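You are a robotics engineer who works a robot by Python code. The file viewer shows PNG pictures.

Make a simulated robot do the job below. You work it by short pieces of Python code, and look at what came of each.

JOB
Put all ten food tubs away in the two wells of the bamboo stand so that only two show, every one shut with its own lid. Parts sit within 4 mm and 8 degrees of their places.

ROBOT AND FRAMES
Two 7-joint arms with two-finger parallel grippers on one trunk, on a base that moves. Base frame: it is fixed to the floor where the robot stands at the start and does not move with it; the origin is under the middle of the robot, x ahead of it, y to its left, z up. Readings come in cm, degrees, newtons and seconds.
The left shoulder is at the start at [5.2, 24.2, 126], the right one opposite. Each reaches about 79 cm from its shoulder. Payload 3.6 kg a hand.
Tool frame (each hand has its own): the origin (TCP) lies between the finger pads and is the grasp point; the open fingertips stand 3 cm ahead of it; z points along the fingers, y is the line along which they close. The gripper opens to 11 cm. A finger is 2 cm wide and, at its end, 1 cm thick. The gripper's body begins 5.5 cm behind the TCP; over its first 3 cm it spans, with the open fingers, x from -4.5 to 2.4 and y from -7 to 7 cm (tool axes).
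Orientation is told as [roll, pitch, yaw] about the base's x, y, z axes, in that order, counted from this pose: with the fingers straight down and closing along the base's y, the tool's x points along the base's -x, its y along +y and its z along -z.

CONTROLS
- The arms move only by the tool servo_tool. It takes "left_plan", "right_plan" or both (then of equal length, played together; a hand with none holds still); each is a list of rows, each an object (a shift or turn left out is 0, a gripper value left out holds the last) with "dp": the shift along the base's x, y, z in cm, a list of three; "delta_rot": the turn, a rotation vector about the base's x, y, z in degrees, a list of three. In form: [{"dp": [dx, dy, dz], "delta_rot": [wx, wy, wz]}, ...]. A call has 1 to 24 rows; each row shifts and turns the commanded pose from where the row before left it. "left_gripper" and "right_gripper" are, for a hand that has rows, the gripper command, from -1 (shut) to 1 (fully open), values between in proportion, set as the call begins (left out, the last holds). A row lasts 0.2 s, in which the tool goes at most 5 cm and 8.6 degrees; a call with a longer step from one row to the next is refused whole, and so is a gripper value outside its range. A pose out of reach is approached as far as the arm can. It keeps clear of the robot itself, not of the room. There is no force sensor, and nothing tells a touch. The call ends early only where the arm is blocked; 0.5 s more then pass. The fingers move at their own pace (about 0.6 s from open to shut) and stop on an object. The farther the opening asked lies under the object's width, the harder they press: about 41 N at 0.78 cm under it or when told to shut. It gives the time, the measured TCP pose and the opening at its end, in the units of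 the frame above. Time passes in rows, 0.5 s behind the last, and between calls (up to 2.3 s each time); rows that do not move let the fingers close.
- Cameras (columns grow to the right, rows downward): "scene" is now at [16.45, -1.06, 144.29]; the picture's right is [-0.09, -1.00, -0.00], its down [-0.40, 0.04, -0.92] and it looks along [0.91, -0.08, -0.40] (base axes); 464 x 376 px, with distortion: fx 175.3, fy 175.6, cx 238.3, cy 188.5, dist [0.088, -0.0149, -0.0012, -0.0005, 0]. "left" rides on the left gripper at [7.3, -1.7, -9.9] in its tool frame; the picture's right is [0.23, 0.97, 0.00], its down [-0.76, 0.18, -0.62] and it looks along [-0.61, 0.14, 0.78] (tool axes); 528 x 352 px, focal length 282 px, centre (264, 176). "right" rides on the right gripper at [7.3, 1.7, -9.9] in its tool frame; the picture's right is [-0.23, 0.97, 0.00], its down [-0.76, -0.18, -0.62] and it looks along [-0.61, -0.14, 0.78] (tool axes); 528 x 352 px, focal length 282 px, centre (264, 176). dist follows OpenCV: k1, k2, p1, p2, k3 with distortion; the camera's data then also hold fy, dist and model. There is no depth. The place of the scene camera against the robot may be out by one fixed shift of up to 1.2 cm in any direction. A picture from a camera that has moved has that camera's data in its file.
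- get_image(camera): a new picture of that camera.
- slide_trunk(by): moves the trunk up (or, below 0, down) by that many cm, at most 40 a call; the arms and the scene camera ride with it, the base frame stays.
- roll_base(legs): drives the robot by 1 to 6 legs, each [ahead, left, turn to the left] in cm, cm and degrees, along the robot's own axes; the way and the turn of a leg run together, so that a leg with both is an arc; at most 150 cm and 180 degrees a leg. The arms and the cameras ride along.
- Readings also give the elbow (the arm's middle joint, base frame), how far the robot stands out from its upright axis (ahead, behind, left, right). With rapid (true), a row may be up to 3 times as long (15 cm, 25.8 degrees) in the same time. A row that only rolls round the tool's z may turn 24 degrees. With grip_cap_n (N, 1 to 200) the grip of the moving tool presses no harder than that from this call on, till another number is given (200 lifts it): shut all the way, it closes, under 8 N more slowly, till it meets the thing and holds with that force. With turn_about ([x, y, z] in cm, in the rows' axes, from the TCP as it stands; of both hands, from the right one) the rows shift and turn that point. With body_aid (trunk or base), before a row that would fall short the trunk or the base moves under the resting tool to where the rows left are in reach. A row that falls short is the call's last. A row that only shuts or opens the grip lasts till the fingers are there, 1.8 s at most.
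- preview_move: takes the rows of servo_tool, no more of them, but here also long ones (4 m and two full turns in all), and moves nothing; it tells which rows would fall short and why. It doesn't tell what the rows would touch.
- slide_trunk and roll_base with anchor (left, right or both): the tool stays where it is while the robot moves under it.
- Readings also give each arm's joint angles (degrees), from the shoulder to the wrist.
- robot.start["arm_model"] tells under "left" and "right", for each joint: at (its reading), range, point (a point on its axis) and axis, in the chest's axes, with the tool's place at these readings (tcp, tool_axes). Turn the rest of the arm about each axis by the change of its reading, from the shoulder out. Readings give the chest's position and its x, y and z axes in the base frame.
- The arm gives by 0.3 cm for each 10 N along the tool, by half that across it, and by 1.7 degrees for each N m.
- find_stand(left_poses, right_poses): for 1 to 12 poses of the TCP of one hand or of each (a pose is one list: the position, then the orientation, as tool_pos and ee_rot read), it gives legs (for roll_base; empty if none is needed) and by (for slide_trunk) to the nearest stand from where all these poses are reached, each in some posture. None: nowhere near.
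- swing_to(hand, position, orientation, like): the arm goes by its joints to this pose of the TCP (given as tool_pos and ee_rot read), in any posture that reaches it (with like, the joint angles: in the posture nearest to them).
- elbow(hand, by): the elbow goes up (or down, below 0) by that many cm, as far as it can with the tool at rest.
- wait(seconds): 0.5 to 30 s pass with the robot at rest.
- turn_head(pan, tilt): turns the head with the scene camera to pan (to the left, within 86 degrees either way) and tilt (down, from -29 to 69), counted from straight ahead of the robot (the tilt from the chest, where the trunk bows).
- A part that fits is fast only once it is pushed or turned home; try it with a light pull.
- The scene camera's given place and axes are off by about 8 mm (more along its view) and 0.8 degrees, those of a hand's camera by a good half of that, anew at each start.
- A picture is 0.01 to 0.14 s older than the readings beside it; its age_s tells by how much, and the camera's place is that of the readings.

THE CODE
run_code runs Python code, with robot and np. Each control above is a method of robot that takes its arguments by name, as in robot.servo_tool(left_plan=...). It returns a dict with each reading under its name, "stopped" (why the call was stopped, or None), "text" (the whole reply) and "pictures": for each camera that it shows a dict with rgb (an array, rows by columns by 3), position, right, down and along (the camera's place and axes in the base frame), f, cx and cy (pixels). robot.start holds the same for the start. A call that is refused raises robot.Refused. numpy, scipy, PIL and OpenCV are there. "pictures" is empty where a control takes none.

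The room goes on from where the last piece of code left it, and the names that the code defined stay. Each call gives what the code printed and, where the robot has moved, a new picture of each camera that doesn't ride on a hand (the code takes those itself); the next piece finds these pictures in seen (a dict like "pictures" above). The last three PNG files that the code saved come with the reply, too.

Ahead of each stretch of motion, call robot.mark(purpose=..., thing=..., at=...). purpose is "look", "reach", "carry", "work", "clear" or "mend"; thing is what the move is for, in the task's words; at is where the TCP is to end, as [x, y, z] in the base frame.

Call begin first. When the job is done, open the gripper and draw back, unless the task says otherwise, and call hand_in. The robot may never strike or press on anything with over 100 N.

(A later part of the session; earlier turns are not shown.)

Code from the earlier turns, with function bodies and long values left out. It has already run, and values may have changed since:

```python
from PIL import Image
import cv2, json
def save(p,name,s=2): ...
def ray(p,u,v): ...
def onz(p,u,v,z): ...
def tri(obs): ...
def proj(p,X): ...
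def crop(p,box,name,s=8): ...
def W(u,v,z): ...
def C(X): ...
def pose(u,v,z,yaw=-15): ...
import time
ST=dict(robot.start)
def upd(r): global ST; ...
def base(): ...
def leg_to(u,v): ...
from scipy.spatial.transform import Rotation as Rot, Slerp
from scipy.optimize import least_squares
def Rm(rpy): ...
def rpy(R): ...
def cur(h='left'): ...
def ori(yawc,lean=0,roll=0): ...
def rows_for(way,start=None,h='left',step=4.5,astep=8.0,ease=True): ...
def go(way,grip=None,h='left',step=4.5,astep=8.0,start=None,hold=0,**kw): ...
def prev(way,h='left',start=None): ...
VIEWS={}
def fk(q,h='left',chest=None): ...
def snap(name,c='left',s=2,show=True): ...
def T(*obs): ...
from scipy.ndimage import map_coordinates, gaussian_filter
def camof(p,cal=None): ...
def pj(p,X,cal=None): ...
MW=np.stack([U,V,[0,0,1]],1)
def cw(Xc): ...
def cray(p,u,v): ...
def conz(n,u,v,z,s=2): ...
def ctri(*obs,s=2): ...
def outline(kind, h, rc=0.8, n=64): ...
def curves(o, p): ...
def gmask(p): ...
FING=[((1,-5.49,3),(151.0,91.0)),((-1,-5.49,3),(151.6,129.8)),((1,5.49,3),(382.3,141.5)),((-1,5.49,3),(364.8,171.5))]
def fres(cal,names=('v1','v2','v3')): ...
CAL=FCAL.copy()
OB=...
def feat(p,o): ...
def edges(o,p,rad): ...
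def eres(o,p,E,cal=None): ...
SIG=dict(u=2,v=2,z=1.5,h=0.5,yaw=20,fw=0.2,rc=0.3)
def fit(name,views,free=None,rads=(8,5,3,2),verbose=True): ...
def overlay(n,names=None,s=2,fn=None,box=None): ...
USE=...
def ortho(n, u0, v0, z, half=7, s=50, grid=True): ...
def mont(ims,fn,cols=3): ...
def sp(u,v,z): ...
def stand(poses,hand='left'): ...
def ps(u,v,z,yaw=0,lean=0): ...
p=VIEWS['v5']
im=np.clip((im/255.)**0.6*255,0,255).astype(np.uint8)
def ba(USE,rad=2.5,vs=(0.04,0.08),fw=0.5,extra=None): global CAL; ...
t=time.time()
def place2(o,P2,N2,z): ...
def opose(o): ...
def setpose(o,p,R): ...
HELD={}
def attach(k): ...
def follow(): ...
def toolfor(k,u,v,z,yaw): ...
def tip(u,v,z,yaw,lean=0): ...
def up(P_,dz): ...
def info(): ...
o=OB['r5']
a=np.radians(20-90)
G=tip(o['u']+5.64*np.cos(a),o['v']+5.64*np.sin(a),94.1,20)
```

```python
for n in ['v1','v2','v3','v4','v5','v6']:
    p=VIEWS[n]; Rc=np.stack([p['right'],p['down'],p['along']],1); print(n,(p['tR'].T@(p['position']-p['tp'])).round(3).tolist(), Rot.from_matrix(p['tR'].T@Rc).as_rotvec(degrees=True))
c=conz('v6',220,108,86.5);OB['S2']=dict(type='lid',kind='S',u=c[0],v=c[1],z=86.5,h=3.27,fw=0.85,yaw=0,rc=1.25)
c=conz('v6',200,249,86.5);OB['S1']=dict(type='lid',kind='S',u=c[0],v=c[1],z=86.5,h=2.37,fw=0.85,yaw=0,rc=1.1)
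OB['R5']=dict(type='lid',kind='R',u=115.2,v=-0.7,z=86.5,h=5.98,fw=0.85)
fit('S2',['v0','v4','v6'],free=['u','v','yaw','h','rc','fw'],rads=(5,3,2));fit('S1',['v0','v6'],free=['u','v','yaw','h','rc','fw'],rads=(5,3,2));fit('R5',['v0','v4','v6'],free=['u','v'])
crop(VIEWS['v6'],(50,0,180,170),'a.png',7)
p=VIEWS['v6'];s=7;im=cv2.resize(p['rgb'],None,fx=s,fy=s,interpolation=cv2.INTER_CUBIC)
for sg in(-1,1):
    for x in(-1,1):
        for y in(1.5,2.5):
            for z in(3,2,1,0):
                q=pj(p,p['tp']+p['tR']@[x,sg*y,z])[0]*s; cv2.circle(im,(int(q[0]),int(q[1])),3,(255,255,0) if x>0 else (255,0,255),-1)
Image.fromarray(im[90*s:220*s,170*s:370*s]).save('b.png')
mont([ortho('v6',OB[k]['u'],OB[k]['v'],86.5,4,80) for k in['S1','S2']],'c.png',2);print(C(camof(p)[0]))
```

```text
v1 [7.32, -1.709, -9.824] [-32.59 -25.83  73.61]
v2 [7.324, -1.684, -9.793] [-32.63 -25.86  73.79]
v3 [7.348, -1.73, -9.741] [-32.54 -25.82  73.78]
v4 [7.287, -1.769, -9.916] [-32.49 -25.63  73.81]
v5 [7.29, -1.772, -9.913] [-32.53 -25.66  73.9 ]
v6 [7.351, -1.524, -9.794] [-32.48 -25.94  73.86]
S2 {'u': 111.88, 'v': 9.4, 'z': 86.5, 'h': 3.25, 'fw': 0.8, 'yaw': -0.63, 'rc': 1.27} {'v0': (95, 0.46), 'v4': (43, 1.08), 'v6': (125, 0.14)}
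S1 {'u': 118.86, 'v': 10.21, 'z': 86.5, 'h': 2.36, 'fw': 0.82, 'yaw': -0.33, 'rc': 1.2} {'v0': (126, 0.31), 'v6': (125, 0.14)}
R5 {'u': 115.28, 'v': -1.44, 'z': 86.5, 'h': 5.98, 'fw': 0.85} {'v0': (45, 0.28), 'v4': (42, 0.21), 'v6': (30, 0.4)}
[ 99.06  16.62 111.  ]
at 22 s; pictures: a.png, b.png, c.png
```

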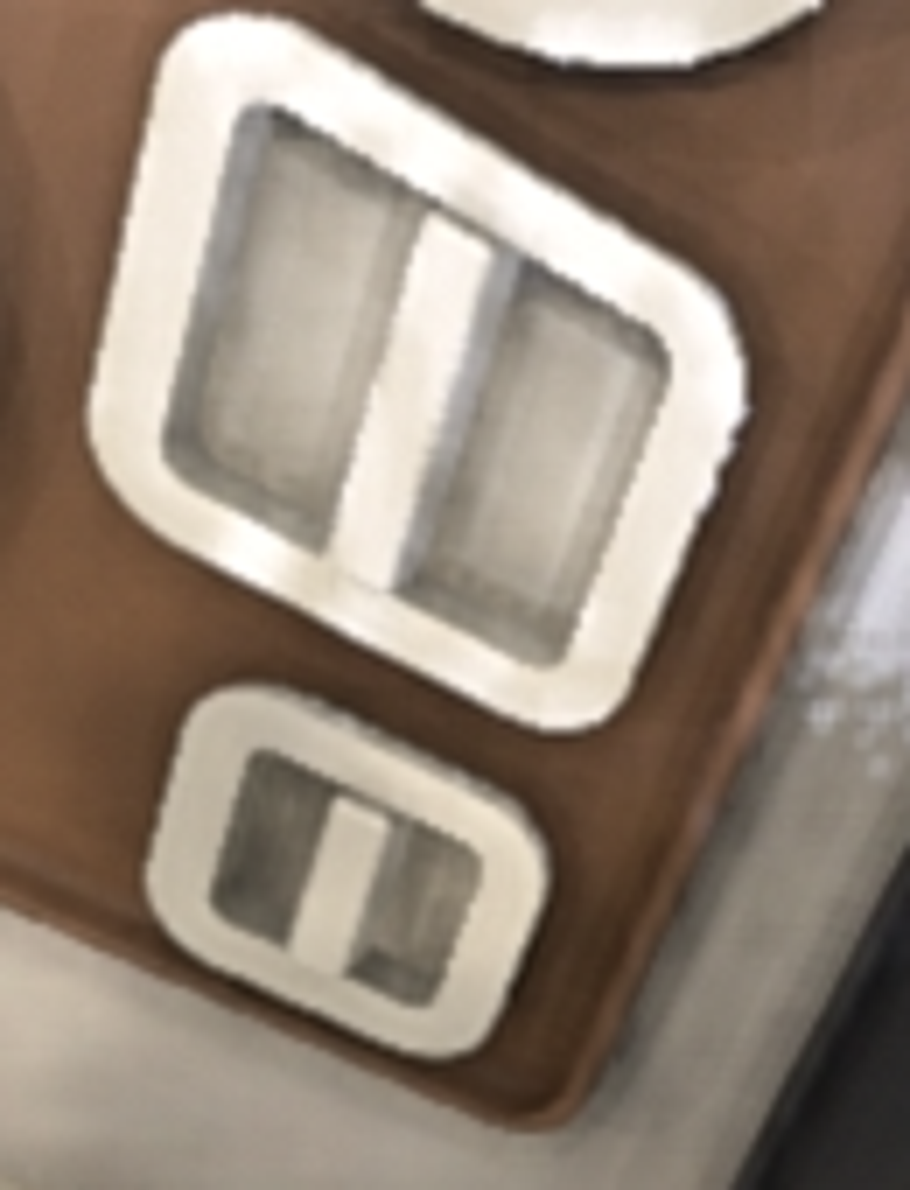

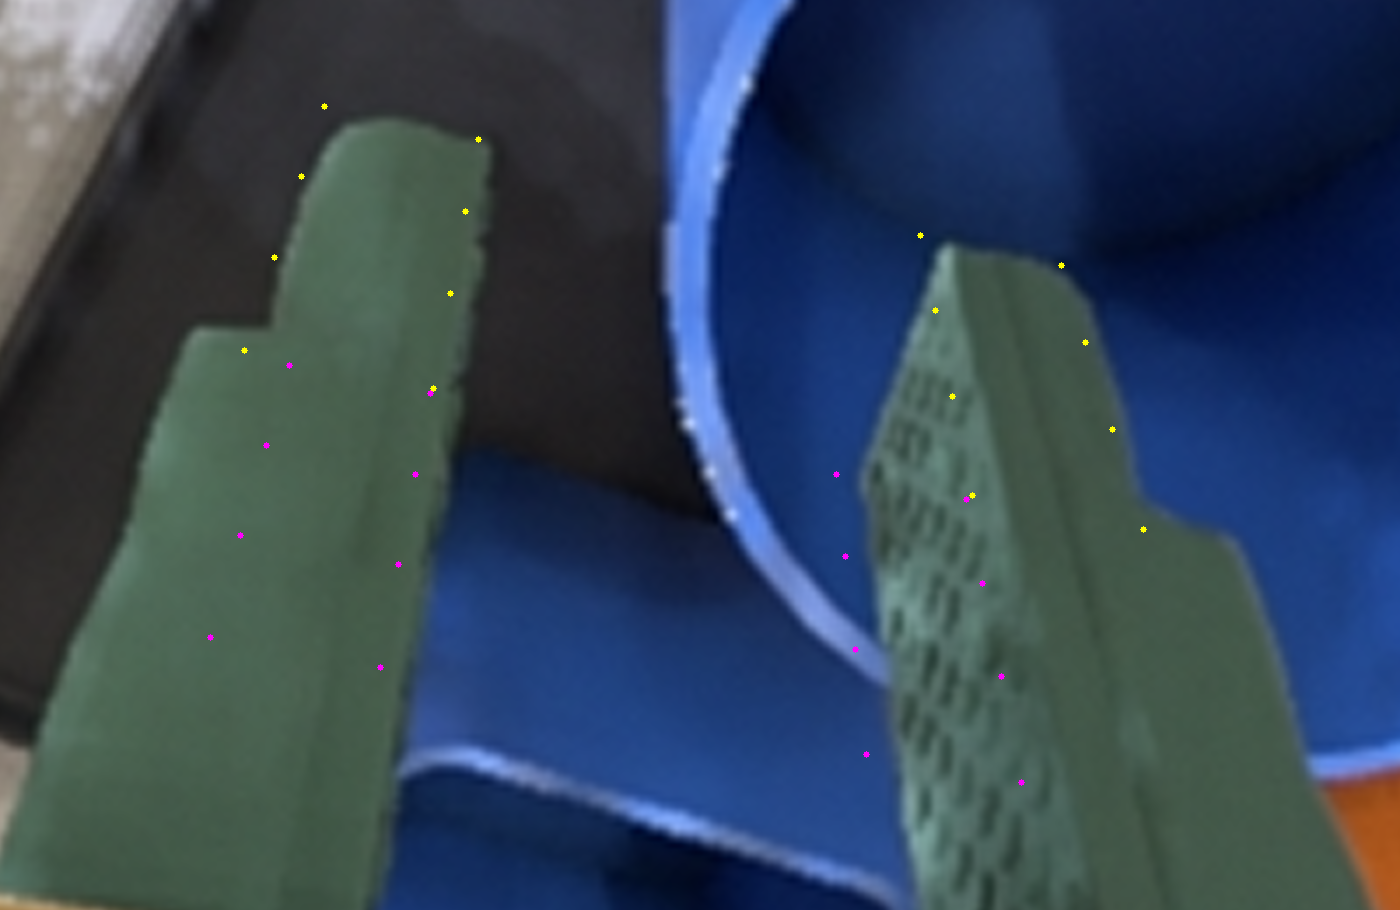

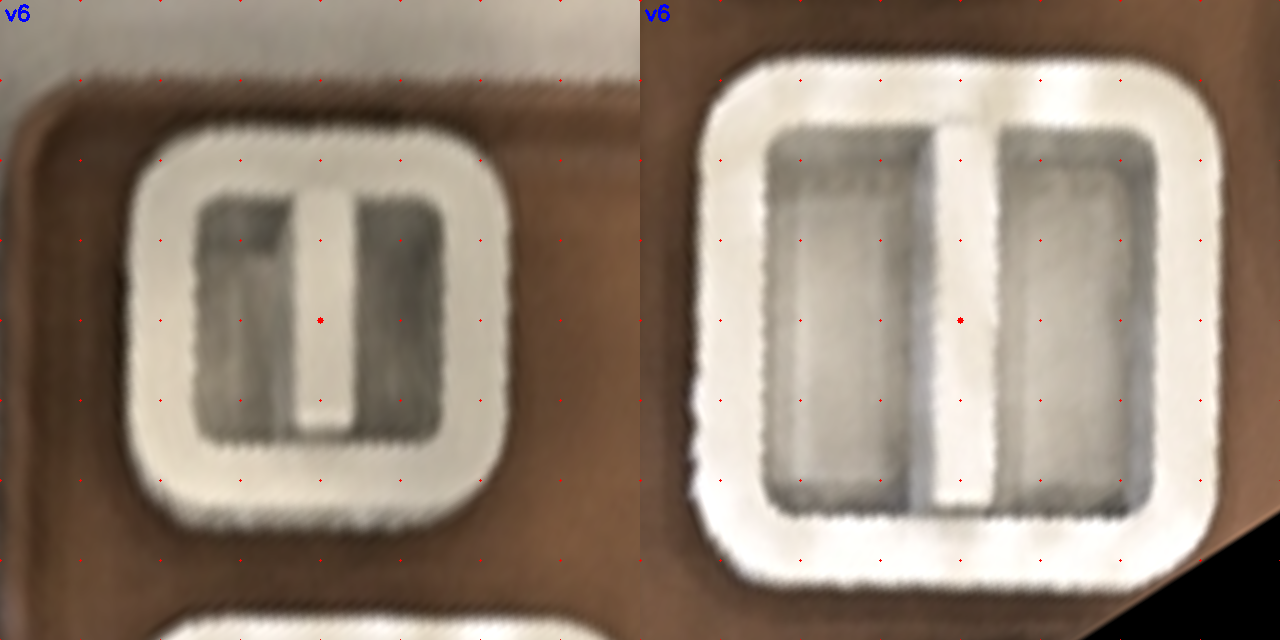

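```python
print(ST['left_tool_pos'],ST['left_ee_rot'],VIEWS['v6']['position'],VIEWS['v6']['age_s'])
p=snap('v6b',show=False);print(p['position'],p['along']*100,VIEWS['v6']['along']*100)
print(robot.get_image(camera='left')['text'])
upd(robot.wait(seconds=0.5));print(ST['left_tool_pos'],ST['left_ee_rot'],ST['left_joint angles'],fk(ST['left_joint angles'])[0],ST['chest position'])
p=snap('v6c',show=False);print(p['position'],p['tR'].T@(p['position']-p['tp']))
fit('r5',['v6c'],free=['u','v'],rads=(4,2));fit('r5',['v6c'],free=['u','v','z','h'],rads=(4,2))
```

```text
[106.55, -7.46, 102.08] [0.2, 0.4, 4.7] [ 99.42  -9.61 111.92] 0.027
[ 99.42  -9.61 111.92] [ 58.9   19.09 -78.52] [ 58.9   19.09 -78.52]
taken
[106.54, -7.45, 102.11] [0.1, 0.0, 4.6] [101.7, 78.4, -72.7, 69.1, 133.9, -134.9, 90.0] [106.47  -7.31 102.2 ] [35.92, -24.11, 113.03]
[ 99.4   -9.81 112.05] [ 7.31 -1.76 -9.94]
r5 {'u': 102.93, 'v': 25.8, 'z': 96.29, 'h': 5.64} {'v6c': (51, 0.21)}
r5 {'u': 102.94, 'v': 25.8, 'z': 96.31, 'h': 5.65} {'v6c': (51, 0.17)}
at 23 s; pictures: scene
```

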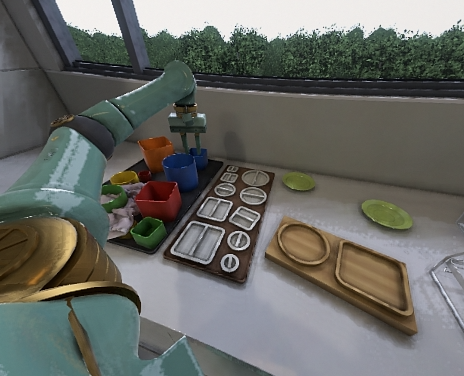

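```python
MP=np.array([7.31,-1.70,-9.86]); MR=Rot.from_rotvec([-32.55,-25.8,73.8],degrees=True).as_matrix()
def fuse(p):
    if 'raw' not in p: p['raw']={k:np.array(p[k]) for k in('position','right','down','along','tp','tR')}
    w=p['raw']; Rc=np.stack([w['right'],w['down'],w['along']],1); u_,_,vt=np.linalg.svd(Rc); Rc=u_@vt
    Rt=Rot.from_matrix([Rc@MR.T,w['tR']]).mean().as_matrix()
    tp=0.5*(w['tp']+w['position']-Rt@MP)
    p['tp'],p['tR']=tp,Rt; p['position']=tp+Rt@MP; Rc=Rt@MR; p['right'],p['down'],p['along']=Rc.T
for n,p in VIEWS.items():
    if 'tp' in p: fuse(p); p.pop('mask',None)
FUSED=None
def upd(r):
    global FUSED
    for k,v in r.items():
        if k not in('pictures','text'): ST[k]=v
    FUSED=None
    if r.get('stopped'): print('STOPPED',r['stopped'],r['text'])
    elif 'out of reach' in r.get('text',''): print(r['text'])
    return r
def cur(h='left'):
    if h=='left' and FUSED is not None: return FUSED
    return np.array(ST[h+'_tool_pos'],float),Rm(ST[h+'_ee_rot'])
def snap(name,c='left',s=2,show=False):
    global FUSED
    p=robot.get_image(camera=c)['pictures'][c]
    if c=='left':
        p['tp'],p['tR']=np.array(ST['left_tool_pos'],float),Rm(ST['left_ee_rot']); p['w']=ST['left_gripper_width']; fuse(p); FUSED=(p['tp'],p['tR']); follow()
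    VIEWS[name]=p
    if show: save(p,name+'.png',s)
    return p
def rows_for(way,start=None,h='left',step=4.5,astep=8.0,ease=True):
    P_=[start if start is not None else cur(h)]+[(np.array(w[0],float),w[1]) for w in way]
    Ls=[];rvs=[]
    for i,w in enumerate(way):
        rv=Rot.from_matrix(P_[i+1][1]@P_[i][1].T).as_rotvec(degrees=True); rvs.append(rv)
        Ls.append(max(np.linalg.norm(P_[i+1][0]-P_[i][0])/(w[2] if len(w)>2 else step),np.linalg.norm(rv)/astep,1e-6))
    tot=sum(Ls); cs=np.r_[0,np.cumsum(Ls)]
    n=1
    while True:
        sp_=np.minimum(1,np.minimum((np.arange(n)+1)*0.5,(n-np.arange(n))*0.34-0.12)) if ease else np.ones(n)
        if sp_.sum()>=tot: break
        n+=1
    ss=np.cumsum(sp_)*tot/sp_.sum(); rows=[];p,R=P_[0]
    for s_ in ss:
        i=min(np.searchsorted(cs,s_,side='right')-1,len(way)-1); f=min((s_-cs[i])/Ls[i],1)
        q=P_[i][0]+f*(P_[i+1][0]-P_[i][0]); Q=Rot.from_rotvec(rvs[i]*f,degrees=True).as_matrix()@P_[i][1]
        rows.append({'dp':(q-p).tolist(),'delta_rot':Rot.from_matrix(Q@R.T).as_rotvec(degrees=True).tolist()}); p,R=q,Q
    return rows
def prev(way,h='left',start=None):
    rows=sum([rows_for([w],s_,h,step=15,astep=25,ease=False) for w,s_ in zip(way,[start]+list(way[:-1]))],[])
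    return robot.preview_move(**{h+'_plan':rows})['text']
FING+= [((1,1.5,3),(305.4,124.3)),((-1,1.5,3),(292.9,158.6)),((1,-1.5,3),(240.3,110.4))]
USE.update({'r5':['v2','v4','v5','v6c'],'s3':['v4','v5','v6c'],'s5':['v4','v5','v6c'],'r1':['v1','v2','v6c'],'S1':['v0','v6c'],'S2':['v0','v4','v6c'],'R5':['v0','v4','v6c']})
FCAL=CAL.copy()
ba(USE,vs=(0.05,0.06));FCAL=CAL.copy()
```

```text
CAL [-0.17 -0.18  1.13  0.11 -0.19 -0.3 ] sd [0.02 0.02 0.03 0.08 0.06 0.06] fing [ 0.1  -0.36  0.09  0.45  0.26 -0.44 -0.46  1.07 -0.8  -0.22 -0.66 -0.38  1.26 -0.05]
v0 [ 0.01  0.   -0.01 -0.   -0.01  0.02]
v1 [ 0.03  0.01  0.02  0.    0.03 -0.01]
v2 [ 0.01  0.01 -0.02 -0.   -0.01 -0.01]
v3 [ 0.    0.05 -0.02 -0.04 -0.01  0.01]
v4 [-0.02 -0.04 -0.    0.03 -0.   -0.04]
v5 [-0.02 -0.03 -0.03  0.01 -0.01 -0.01]
v6c [0.01 0.01 0.01 0.01 0.01 0.01]
r1 {'u': 101.15, 'v': 42.32, 'z': 88.2, 'h': 2.04}
r2 {'u': 77.45, 'v': 49.42, 'z': 90.21, 'h': 2.95}
r3 {'u': 92.25, 'v': 41.78, 'z': 92.19, 'h': 3.84}
r4 {'u': 81.08, 'v': 37.12, 'z': 94.19, 'h': 4.75}
s2 {'u': 77.03, 'v': 20.69, 'z': 90.19, 'h': 2.95, 'yaw': -4.57, 'rc': 0.96}
s4 {'u': 87.31, 'v': 24.12, 'z': 94.19, 'h': 4.75, 'yaw': 13.67, 'rc': 1.15}
R1 {'u': 75.83, 'v': -3.69, 'z': 86.38, 'h': 2.37, 'fw': 0.84}
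R2 {'u': 82.85, 'v': -3.89, 'z': 86.38, 'h': 3.29, 'fw': 0.85}
R3 {'u': 103.57, 'v': 8.05, 'z': 86.38, 'h': 4.17, 'fw': 0.83}
R4 {'u': 103.47, 'v': -3.27, 'z': 86.38, 'h': 5.08, 'fw': 0.85}
S3 {'u': 91.79, 'v': -3.27, 'z': 86.38, 'h': 4.18, 'fw': 0.84, 'yaw': -14.38, 'rc': 1.41}
S4 {'u': 92.78, 'v': 7.62, 'z': 86.38, 'h': 5.09, 'fw': 0.83, 'yaw': -0.49, 'rc': 1.53}
S5 {'u': 79.56, 'v': 6.85, 'z': 86.38, 'h': 5.99, 'fw': 0.85, 'yaw': -0.59, 'rc': 1.62}
r5 {'u': 102.91, 'v': 25.84, 'z': 96.2, 'h': 5.64}
s3 {'u': 118.41, 'v': 27.32, 'z': 92.19, 'h': 3.85, 'yaw': 9.23, 'rc': 1.07}
s5 {'u': 113.11, 'v': 43.43, 'z': 96.2, 'h': 5.66, 'yaw': -37.71, 'rc': 1.29}
wR {'u': 86.58, 'v': -20.84, 'z': 88.5, 'h': 6.6, 'fw': 0.73}
wS {'u': 83.1, 'v': -35.41, 'z': 88.51, 'h': 6.6, 'fw': 0.7, 'yaw': -13.4, 'rc': 2.21}
S1 {'u': 119.0, 'v': 10.08, 'z': 86.39, 'h': 2.37, 'fw': 0.82, 'yaw': -0.41, 'rc': 1.24}
S2 {'u': 112.01, 'v': 9.25, 'z': 86.39, 'h': 3.26, 'fw': 0.81, 'yaw': -0.71, 'rc': 1.31}
R5 {'u': 115.3, 'v': -1.52, 'z': 86.38, 'h': 5.97, 'fw': 0.81}
at 23 s; pictures: none, as the robot has not moved
```

```python
snap('v6d');fit('r5',['v6d'],free=['u','v'],rads=(3,2))
o=OB['r5']; a=np.radians(20-90)
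G=tip(o['u']+5.62*np.cos(a),o['v']+5.62*np.sin(a),94.0,20)
go([G],step=3)
def grip(w,h='left',**kw):
    r=upd(robot.servo_tool(**{h+'_plan':[{'dp':[0,0,0]}],h+'_gripper':float(np.clip(w/5.5-1,-1,1))},**kw)); print('grip',ST[h+'_gripper_width'],C(ST[h+'_tool_pos']),ST[h+'_ee_rot']); return r
grip(0); print(attach('r5'))
robot.mark(purpose='carry',thing='largest round tub',at=W(84.7,-26,99).tolist())
go([up(cur(),5)],step=3);snap('v7');info()
fit('r5',['v7'],free=['u','v','z','tu','tv'],rads=(4,2,2));print(attach('r5'));overlay('v7')
```

```text
r5 {'u': 102.91, 'v': 25.83, 'z': 96.2, 'h': 5.64} {'v6d': (50, 0.13)}
at [104.79  20.58  96.88] err [-0.04  0.04 -0.12] 0.3 w 3.0 t 24.0
grip 0.25 [104.75  20.56  96.93] [0.1, 0.2, 5.2]
[-0.09  5.57  0.74]
at [104.8   20.67 101.82] err [ 0.05  0.11 -0.11] 0.22 w 0.25 t 25.8
q [100.3, 78.5, -71.3, 68.8, 133.5, -134.6, 89.8] elbow [ 77.69  27.34 113.35] trunk -13.0
r5 {'u': 103.06, 'v': 25.91, 'z': 101.14, 'h': 5.64, 'tu': -0.82, 'tv': 0.52, 'yaw': -0.08} {'v7': (22, 0.16)}
[-0.16  5.54  0.66]
at 26 s; pictures: scene, v7.png
```

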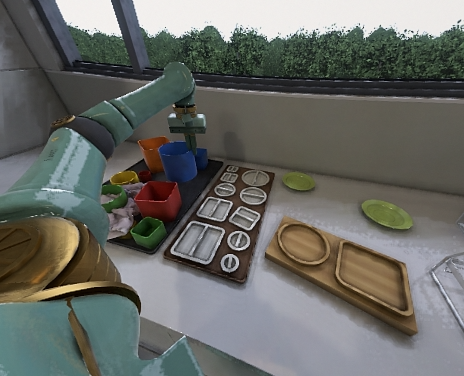

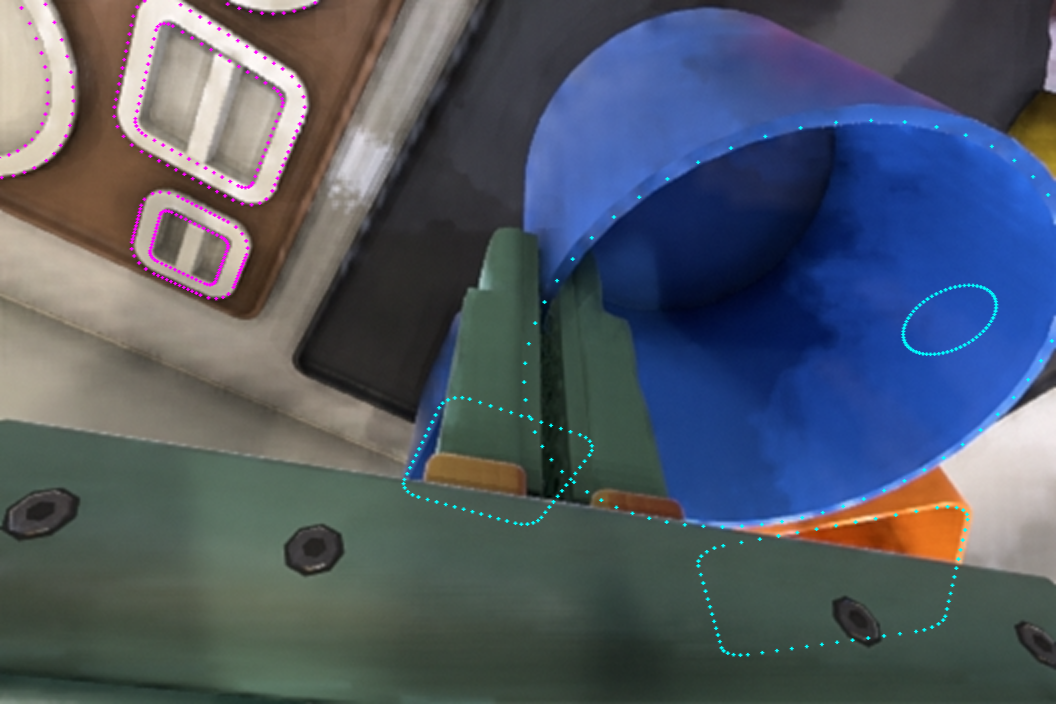

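```python
_curves0=curves
def curves(o,p):
    out=_curves0(o,p)
    if o['type']=='tub' and 'hf' in o:
        P2,N2=outline(o['kind'],o['hf'],o.get('rc',0.8)+o['hf']-o['h']); X,N=place2(o,P2,N2,o['z']-o['H']); out.append((X,N,'foot'))
    return out
SIG['hf']=0.3
def edges(o,p,rad):
    F0=feat(p,o); out=[]; ts=np.arange(-rad-5,rad+5.01,0.25); oo,Rc=camof(p)
    for ci,(X,N,mode) in enumerate(curves(o,p)):
        if (((X-oo)@Rc)[:,2]<3).any(): continue
        q=pj(p,X); t=pj(p,X+0.05*np.cross([0,0,1],N))-q; n=np.stack([t[:,1],-t[:,0]],1); n/=np.linalg.norm(n,axis=1)[:,None]
        n*=np.sign(((pj(p,X+0.05*N)-q)*n).sum(1))[:,None]
        for i in range(len(X)):
            if not(3<q[i,0]<525 and 3<q[i,1]<349) or p['mask'][int(q[i,1]),int(q[i,0])]: continue
            s=q[i]+ts[:,None]*n[i]; smp=lambda F: map_coordinates(F,[s[:,1]-.5,s[:,0]-.5],order=1,mode='nearest')
            ok=np.abs(ts)<=rad
            if mode=='ridge':
                pr=smp(F0)
                wpx=abs((pj(p,X[i]+0.25*N[i])[0]-q[i])@n[i]); k=int(np.clip(round(wpx*4),6,19))
                g=np.minimum(pr-np.roll(pr,k),pr-np.roll(pr,-k))*0.6+0.2*(2*pr-np.roll(pr,k)-np.roll(pr,-k))
                j=np.argmax(np.where(ok,g*(1-0.3*(ts/rad)**2),-1e9))
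                if g[j]<4 or abs(ts[j])>=rad: continue
                d=np.gradient(pr); a0=max(j-k,0); a=a0+np.argmax(d[a0:j+1]); b=j+np.argmin(d[j:j+k+1])
                tt=(ts[a]+ts[b])/2
            else:
                if mode=='foot':
                    d=oo-X[i]
                    if d@N[i]<0.1*np.linalg.norm(d[:2]) : continue
                    pr=np.stack([smp(p['rgb'][...,c].astype(float)) for c in range(3)],1)
                    g=np.linalg.norm(np.roll(pr,-4,0)-np.roll(pr,4,0),axis=1)
                else:
                    pr=smp(F0); g=(np.roll(pr,-3)-np.roll(pr,3))*(1 if mode=='rise' else -1)
                j=np.argmax(np.where(ok,g*(1-0.3*(ts/rad)**2),-1e9))
                if g[j]<12 or abs(ts[j])>=rad: continue
                w=np.clip(g[j-3:j+4]-0.7*g[j],0,None); tt=(ts[j-3:j+4]*w).sum()/w.sum()
            out.append((ci,i,*(q[i]+tt*n[i]),*n[i]))
    return np.array(out).reshape(-1,6)
OB['r5s']=dict(type='tub',kind='R',u=102.91,v=25.84,z=96.2,h=5.64,hf=5.6,H=10.8)
SIG['H']=0.5
fit('r5s',['v4','v5','v6c','v6d'],free=['hf','H'],rads=(5,3,2))
overlay('v6c',['r5s'],s=4,fn='a.png',box=(240,0,500,220))
OB['r5'].update(hf=OB['r5s']['hf'],H=OB['r5s']['H'],tu=0,tv=0); OB.pop('r5s')
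fit('r5',['v7'],free=['u','v','z','tu','tv'],rads=(4,2,2));print(attach('r5'));overlay('v7',['r5'],s=4,fn='b.png',box=(240,0,528,280))
```

```text
r5s {'u': 102.91, 'v': 25.84, 'z': 96.2, 'h': 5.64, 'hf': 5.78, 'H': 10.63} {'v4': (78, 0.39), 'v5': (76, 0.37), 'v6c': (60, 0.25), 'v6d': (60, 0.25)}
r5 {'u': 103.07, 'v': 25.95, 'z': 101.07, 'h': 5.64, 'tu': -0.46, 'tv': 0.71, 'yaw': -0.08, 'hf': 5.78, 'H': 10.63} {'v7': (40, 0.17)}
[-0.19  5.57  0.72]
at 26 s; pictures: a.png, b.png
```

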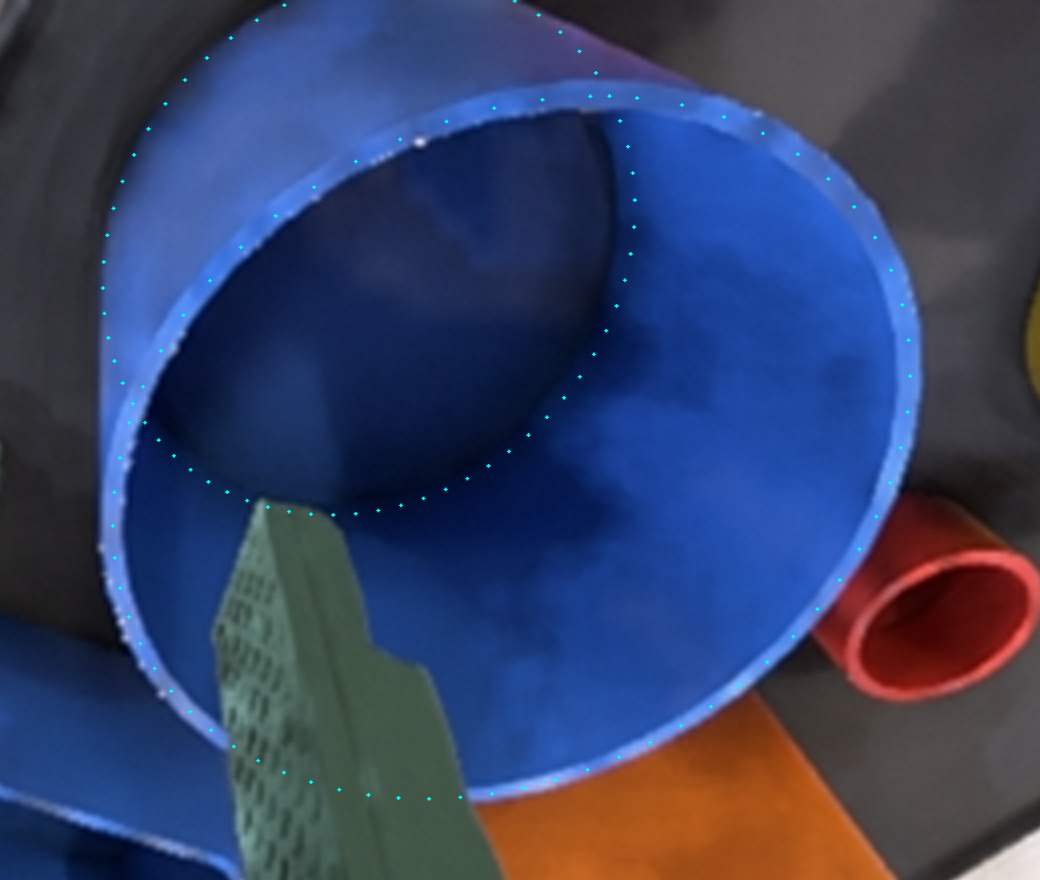

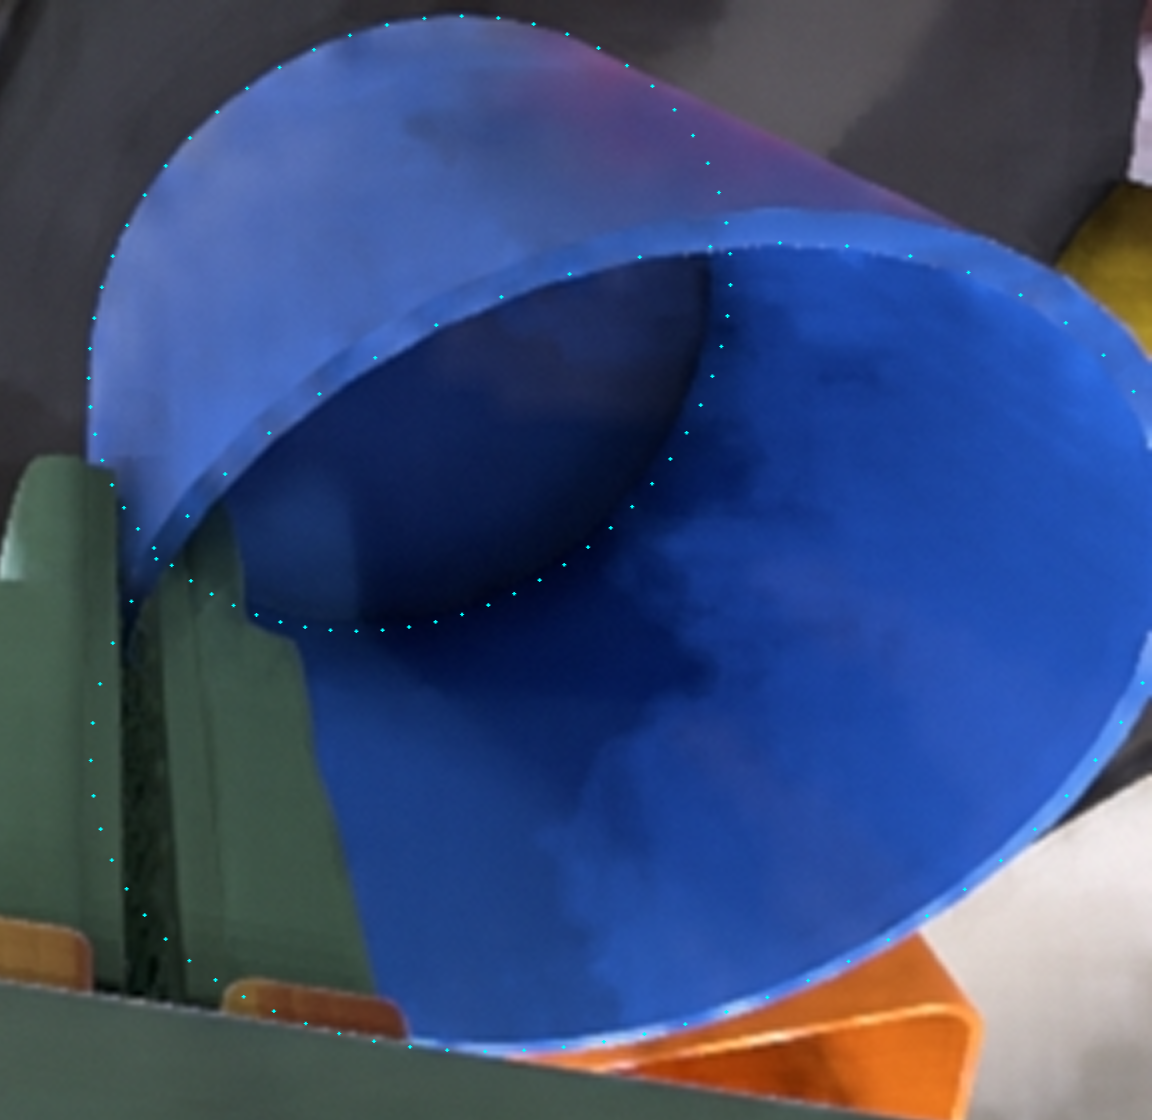

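```python
_edges0=edges
WALL=0.3
def edges(o,p,rad):
    E=_edges0(o,p,rad)
    if o['type']!='tub': return E
    X,N,_=curves(o,p)[0]; oo,Rc=camof(p)
    if (((X-oo)@Rc)[:,2]<3).any(): return E
    q=pj(p,X); t=pj(p,X+0.05*np.cross([0,0,1],N))-q; n=np.stack([t[:,1],-t[:,0]],1); n/=np.linalg.norm(n,axis=1)[:,None]
    wp=((pj(p,X+WALL/2*N)-pj(p,X-WALL/2*N))*n).sum(1); n*=np.sign(wp)[:,None]; wp=np.abs(wp)
    keep=[e for e in E if e[0]!=0 or wp[int(e[1])]<3.0]
    ts=np.arange(-rad-8,rad+8.01,0.25)
    for i in np.where(wp>=3.0)[0]:
        if not(3<q[i,0]<525 and 3<q[i,1]<349) or p['mask'][int(q[i,1]),int(q[i,0])]: continue
        s=q[i]+ts[:,None]*n[i]
        pr=np.stack([map_coordinates(p['rgb'][...,c].astype(float),[s[:,1]-.5,s[:,0]-.5],order=1,mode='nearest') for c in range(3)],1)
        G=np.sqrt(np.linalg.norm(np.roll(pr,-3,0)-np.roll(pr,3,0),axis=1)+1); G=gaussian_filter(G,1.0)
        a=np.interp(ts-wp[i]/2,ts,G);b=np.interp(ts+wp[i]/2,ts,G); g=a+b+np.minimum(a,b)
        j=np.argmax(np.where(np.abs(ts)<=rad,g*(1-0.1*(ts/rad)**2),-1))
        if abs(ts[j])>=rad or min(a[j],b[j])<2.2: continue
        w=np.clip(g[j-3:j+4]-0.9*g[j],0,None); tt=(ts[j-3:j+4]*w).sum()/w.sum()
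        keep.append((0,i,*(q[i]+tt*n[i]),*n[i]))
    return np.array(keep).reshape(-1,6)
fit('r5',['v7'],free=['u','v','z','tu','tv'],rads=(6,3,2));print(attach('r5'))
wR=OB['wR'];H5=10.7
Tg=toolfor('r5',wR['u'],wR['v'],wR['z']+H5+1.0,-45)
print(C(Tg[0]),rpy(Tg[1]))
mid=toolfor('r5',101,6,101.2,-20)
print(prev([mid,Tg]))
go([mid,Tg],hold=1);info();snap('v8')
fit('r5',['v8'],free=['u','v','z','tu','tv'],rads=(4,2,2));print(attach('r5'))
overlay('v8',['r5','wR','wS'],s=3)
```

```text
r5 {'u': 102.96, 'v': 25.93, 'z': 101.06, 'h': 5.64, 'tu': -0.35, 'tv': 0.08, 'yaw': -0.08, 'hf': 5.78, 'H': 10.63} {'v7': (49, 0.15)}
[-0.08  5.59  0.73]
[ 84.16 -25.89 100.91] [  0.22  -0.02 -39.8 ]
every row is in reach
at [ 84.23 -25.85 100.81] err [ 0.07  0.04 -0.1 ] 0.23 w 0.23 t 29.2
q [106.7, 29.7, -82.8, 98.2, 138.1, -122.9, 117.4] elbow [ 85.98   2.64 115.22] trunk -13.2
r5 {'u': 86.65, 'v': -20.79, 'z': 100.17, 'h': 5.64, 'tu': 0.03, 'tv': 0.05, 'yaw': -44.78, 'hf': 5.78, 'H': 10.63} {'v8': (48, 0.13)}
[-0.1   5.59  0.73]
at 29 s; pictures: scene, v8.png
```

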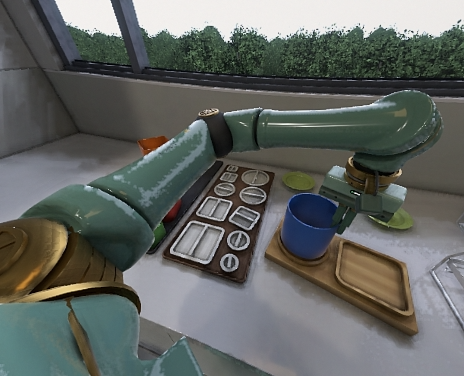

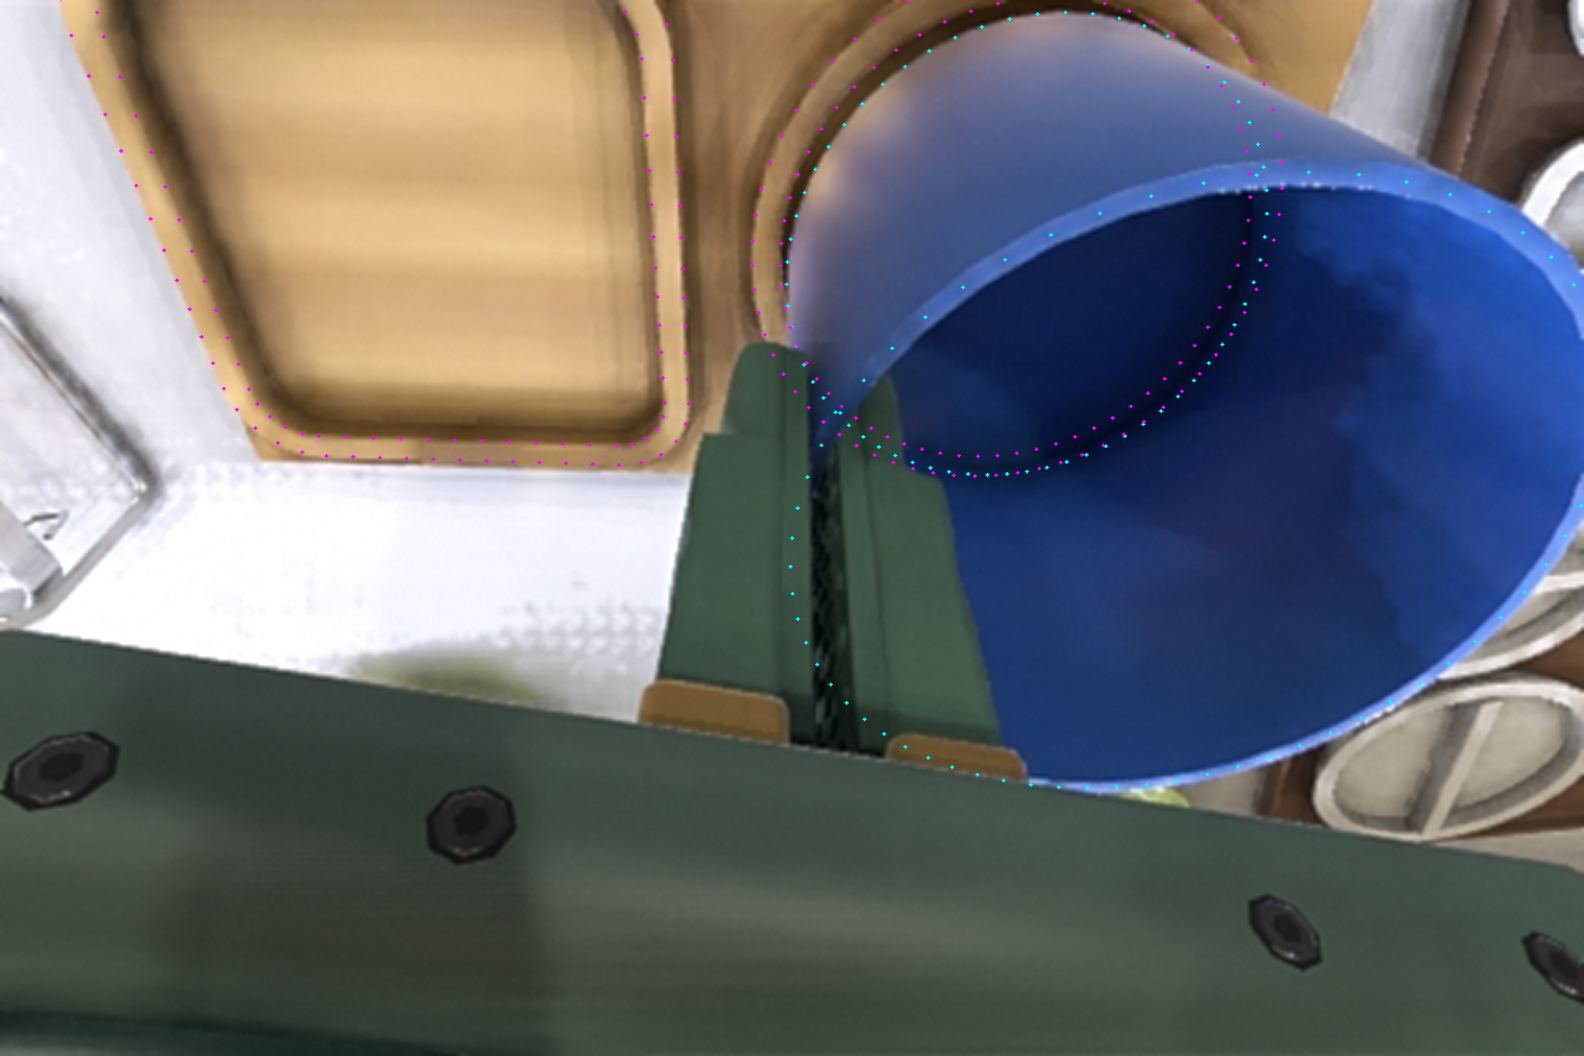

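```python
def hull_pts(o):
    if o['type']=='tub':
        P2,N2=outline(o['kind'],o['h']+.15,o.get('rc',.8)+.15); return np.vstack([place2(o,P2,N2,o['z'])[0],place2(o,P2,N2,o['z']-o.get('H',o['h']/0.45-1.83))[0]])
    P2,N2=outline(o['kind'],o['h'],o.get('rc',1)); P3,N3=outline(o['kind'],o['h']-.55,max(o.get('rc',1)-.55,.3))
    return np.vstack([place2(o,P2,N2,o['z'])[0],place2(o,P2,N2,o['z']-.25)[0],place2(o,P3,N3,o['z']-1.05)[0]])
def occl(n,names=()):
    p=VIEWS[n]; m=gmask(p); m2=np.zeros_like(m)
    for k in names: cv2.fillConvexPoly(m2,cv2.convexHull(pj(p,hull_pts(OB[k])).round().astype(np.int32)),1)
    p['mask']=m|cv2.dilate(m2,np.ones((5,5),np.uint8))
occl('v8',['r5'])
fit('wS',['v8'],free=['u','v','yaw'],rads=(4,2));fit('wS',['v8','v0'],rads=(3,2))
fit('wR',['v8'],free=['u','v'],rads=(4,2));fit('wR',['v8','v0','v1'],rads=(3,2))
```

```text
wS {'u': 83.11, 'v': -35.42, 'z': 88.51, 'h': 6.6, 'fw': 0.7, 'yaw': -13.3, 'rc': 2.21} {'v8': (59, 0.24)}
wS {'u': 83.13, 'v': -35.45, 'z': 88.44, 'h': 6.6, 'fw': 0.7, 'yaw': -13.34, 'rc': 2.18} {'v8': (59, 0.17), 'v0': (121, 0.1)}
wR {'u': 86.58, 'v': -20.86, 'z': 88.5, 'h': 6.6, 'fw': 0.73} {'v8': (31, 0.24)}
wR {'u': 86.54, 'v': -20.86, 'z': 88.58, 'h': 6.59, 'fw': 0.72} {'v8': (31, 0.27), 'v0': (123, 0.11), 'v1': (72, 0.18)}
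at 29 s; pictures: none, as the robot has not moved
```

```python
Tg=toolfor('r5',86.56,-20.86,99.6,-45)
Tg2=toolfor('r5',86.56,-20.86,97.9,-45)
go([(*Tg,1.0),(*Tg2,0.7)],hold=1);snap('v9');print(C(cur()[0]-Tg2[0]))
fit('r5',['v9'],free=['u','v','z','tu','tv'],rads=(4,2,2));print(attach('r5'))
overlay('v9',['r5','wR','wS'],s=2)
```

```text
at [ 84.13 -25.99  99.09] err [ 0.01 -0.1   0.48] 0.16 w 0.25 t 30.5
[ 0.04 -0.11  0.52]
r5 {'u': 86.61, 'v': -20.95, 'z': 98.4, 'h': 5.64, 'tu': 0.32, 'tv': -0.15, 'yaw': -45.09, 'hf': 5.78, 'H': 10.63} {'v9': (48, 0.18)}
[-0.09  5.61  0.75]
at 31 s; pictures: scene, v9.png
```

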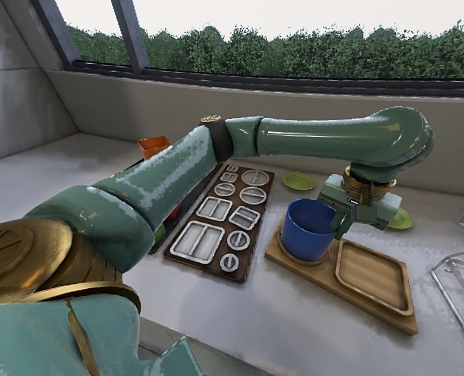

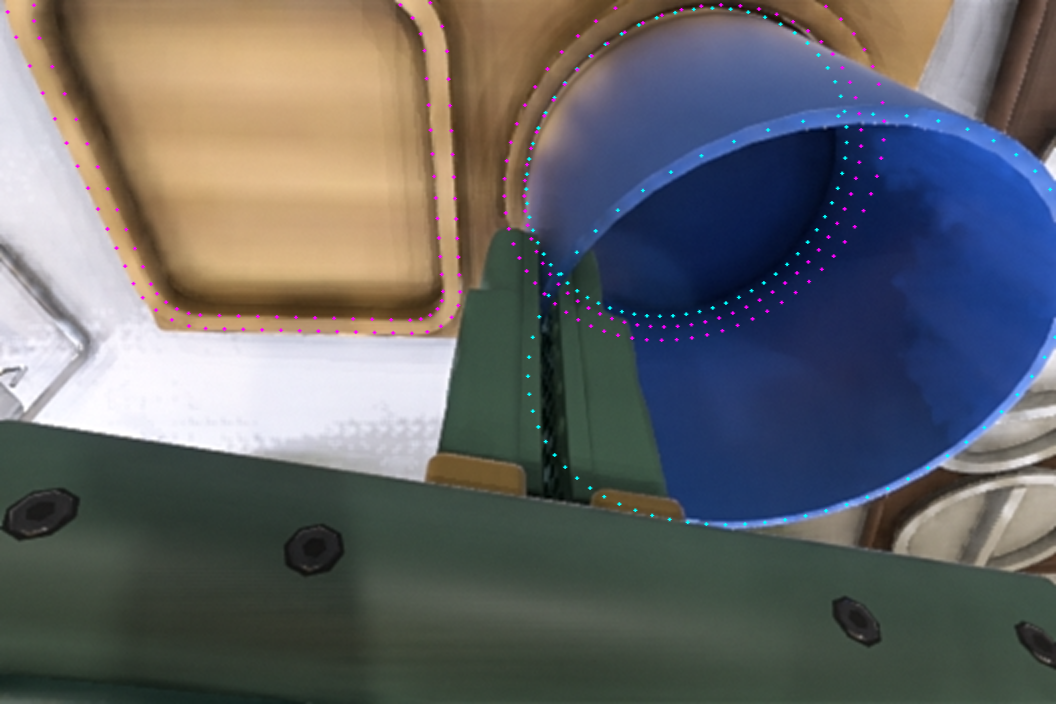

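```python
robot.mark(purpose='clear',thing='largest round tub',at=W(84,-26,105).tolist())
p0=cur()[0]
upd(robot.servo_tool(left_plan=[{'dp':[0,0,0.4]}]));print(C(cur()[0]-p0))
grip(3);HELD.clear();print(C(cur()[0]-p0))
go([up(cur(),6)],step=3);snap('v10')
OB['r5'].pop('hf');fit('r5',['v10'],free=['u','v','z','tu','tv'],rads=(4,2,2));overlay('v10',['r5','wR','wS'])
o=OB['s5']
for lean in(25,30,35):
  for side in(1,-1):
    a=np.radians(52.3+90*side); G=tip(o['u']+5.65*np.cos(a),o['v']+5.65*np.sin(a),94.2,52.3,lean)
    print(lean,side,prev([(W(97,10,106),ori(15,15)),up(G,5),G,up(G,5)]))
```

```text
[-0.02  0.03 -0.03]
grip 3.03 [ 84.22 -25.95  99.1 ] [0.2, -0.1, -40.0]
[ 0.06  0.06 -0.03]
at [ 84.12 -25.92 105.2 ] err [-0.1   0.03  0.1 ] 0.1 w 3.03 t 32.7
r5 {'u': 86.65, 'v': -20.92, 'z': 98.37, 'h': 5.64, 'tu': 0.01, 'tv': 0.02, 'yaw': -45.09, 'H': 10.63} {'v10': (51, 0.09)}
25 1 every row is in reach
25 -1 left hand would fall short: row 6, 7, 8 (row 6: the arm is stretched; short by 3.9 cm and 4.0 degrees; no clear posture reaches the last pose from here; it does with the base 7.1 cm ahead and 7.1 to the left; it does with the tool turned by [-2.0, -28.0, -9.0] degrees about the base axes; with body_aid the robot looks for a place from which the rows are in reach)
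30 1 every row is in reach
30 -1 left hand would fall short: row 6, 7, 8 (row 6: the arm is stretched; short by 1.9 cm and 2.0 degrees; no clear posture reaches the last pose from here; it does with the base 7.1 cm ahead and 7.1 to the left; it does with the tool turned by [18.0, -24.0, 0.0] degrees about the base axes; with body_aid the robot looks for a place from which the rows are in reach)
35 1 every row is in reach
35 -1 every row is in reach
at 33 s; pictures: scene, v10.png
```

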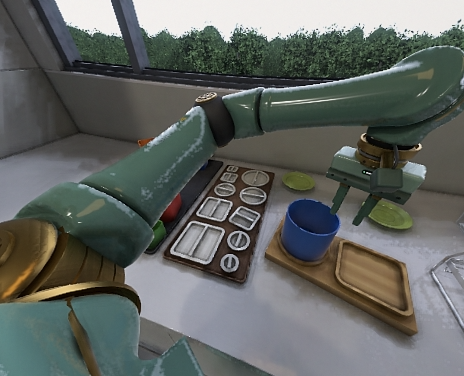

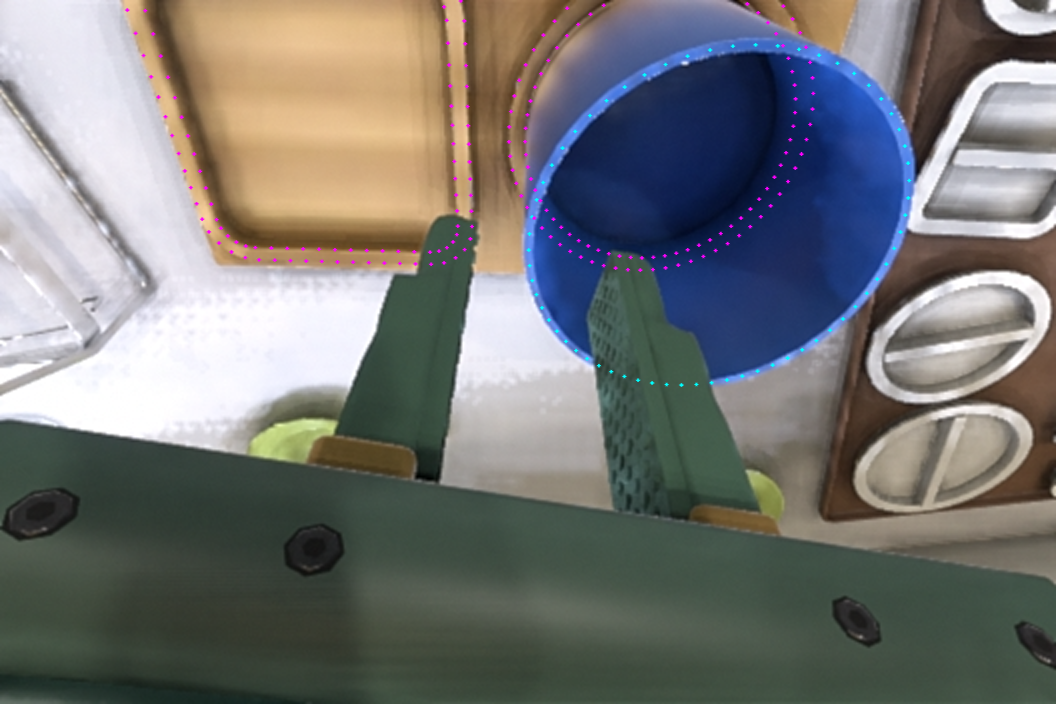

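```python
LAST=None
_go0=go
def go(way,grip=None,h='left',step=4.5,astep=8.0,start=None,hold=0,**kw):
    global LAST
    r=_go0(way,grip,h,step,astep,start,hold,**kw)
    LAST=(np.array(way[-1][0],float),way[-1][1]); return r
o=OB['s5'];a=np.radians(52.3+90); G=tip(o['u']+5.65*np.cos(a),o['v']+5.65*np.sin(a),94.1,52.3,27)
robot.mark(purpose='reach',thing='largest square tub',at=G[0].tolist())
way=[(W(97,10,106),ori(15,15)),up(G,6)]
go(way,hold=1);info();snap('v11')
fit('s5',['v11'],free=['u','v','yaw'],rads=(4,2));overlay('v11')
```

```text
at [107.58  45.85 102.71] err [-0.22  0.03 -0.06] 0.29 w 3.03 t 37.2
q [108.3, 83.6, -76.2, 40.4, 88.3, -98.5, 67.0] elbow [ 75.77  29.27 113.82] trunk -13.2
s5 {'u': 113.14, 'v': 43.69, 'z': 96.2, 'h': 5.66, 'yaw': -37.4, 'rc': 1.29} {'v11': (30, 0.33)}
at 37 s; pictures: scene, v11.png
```

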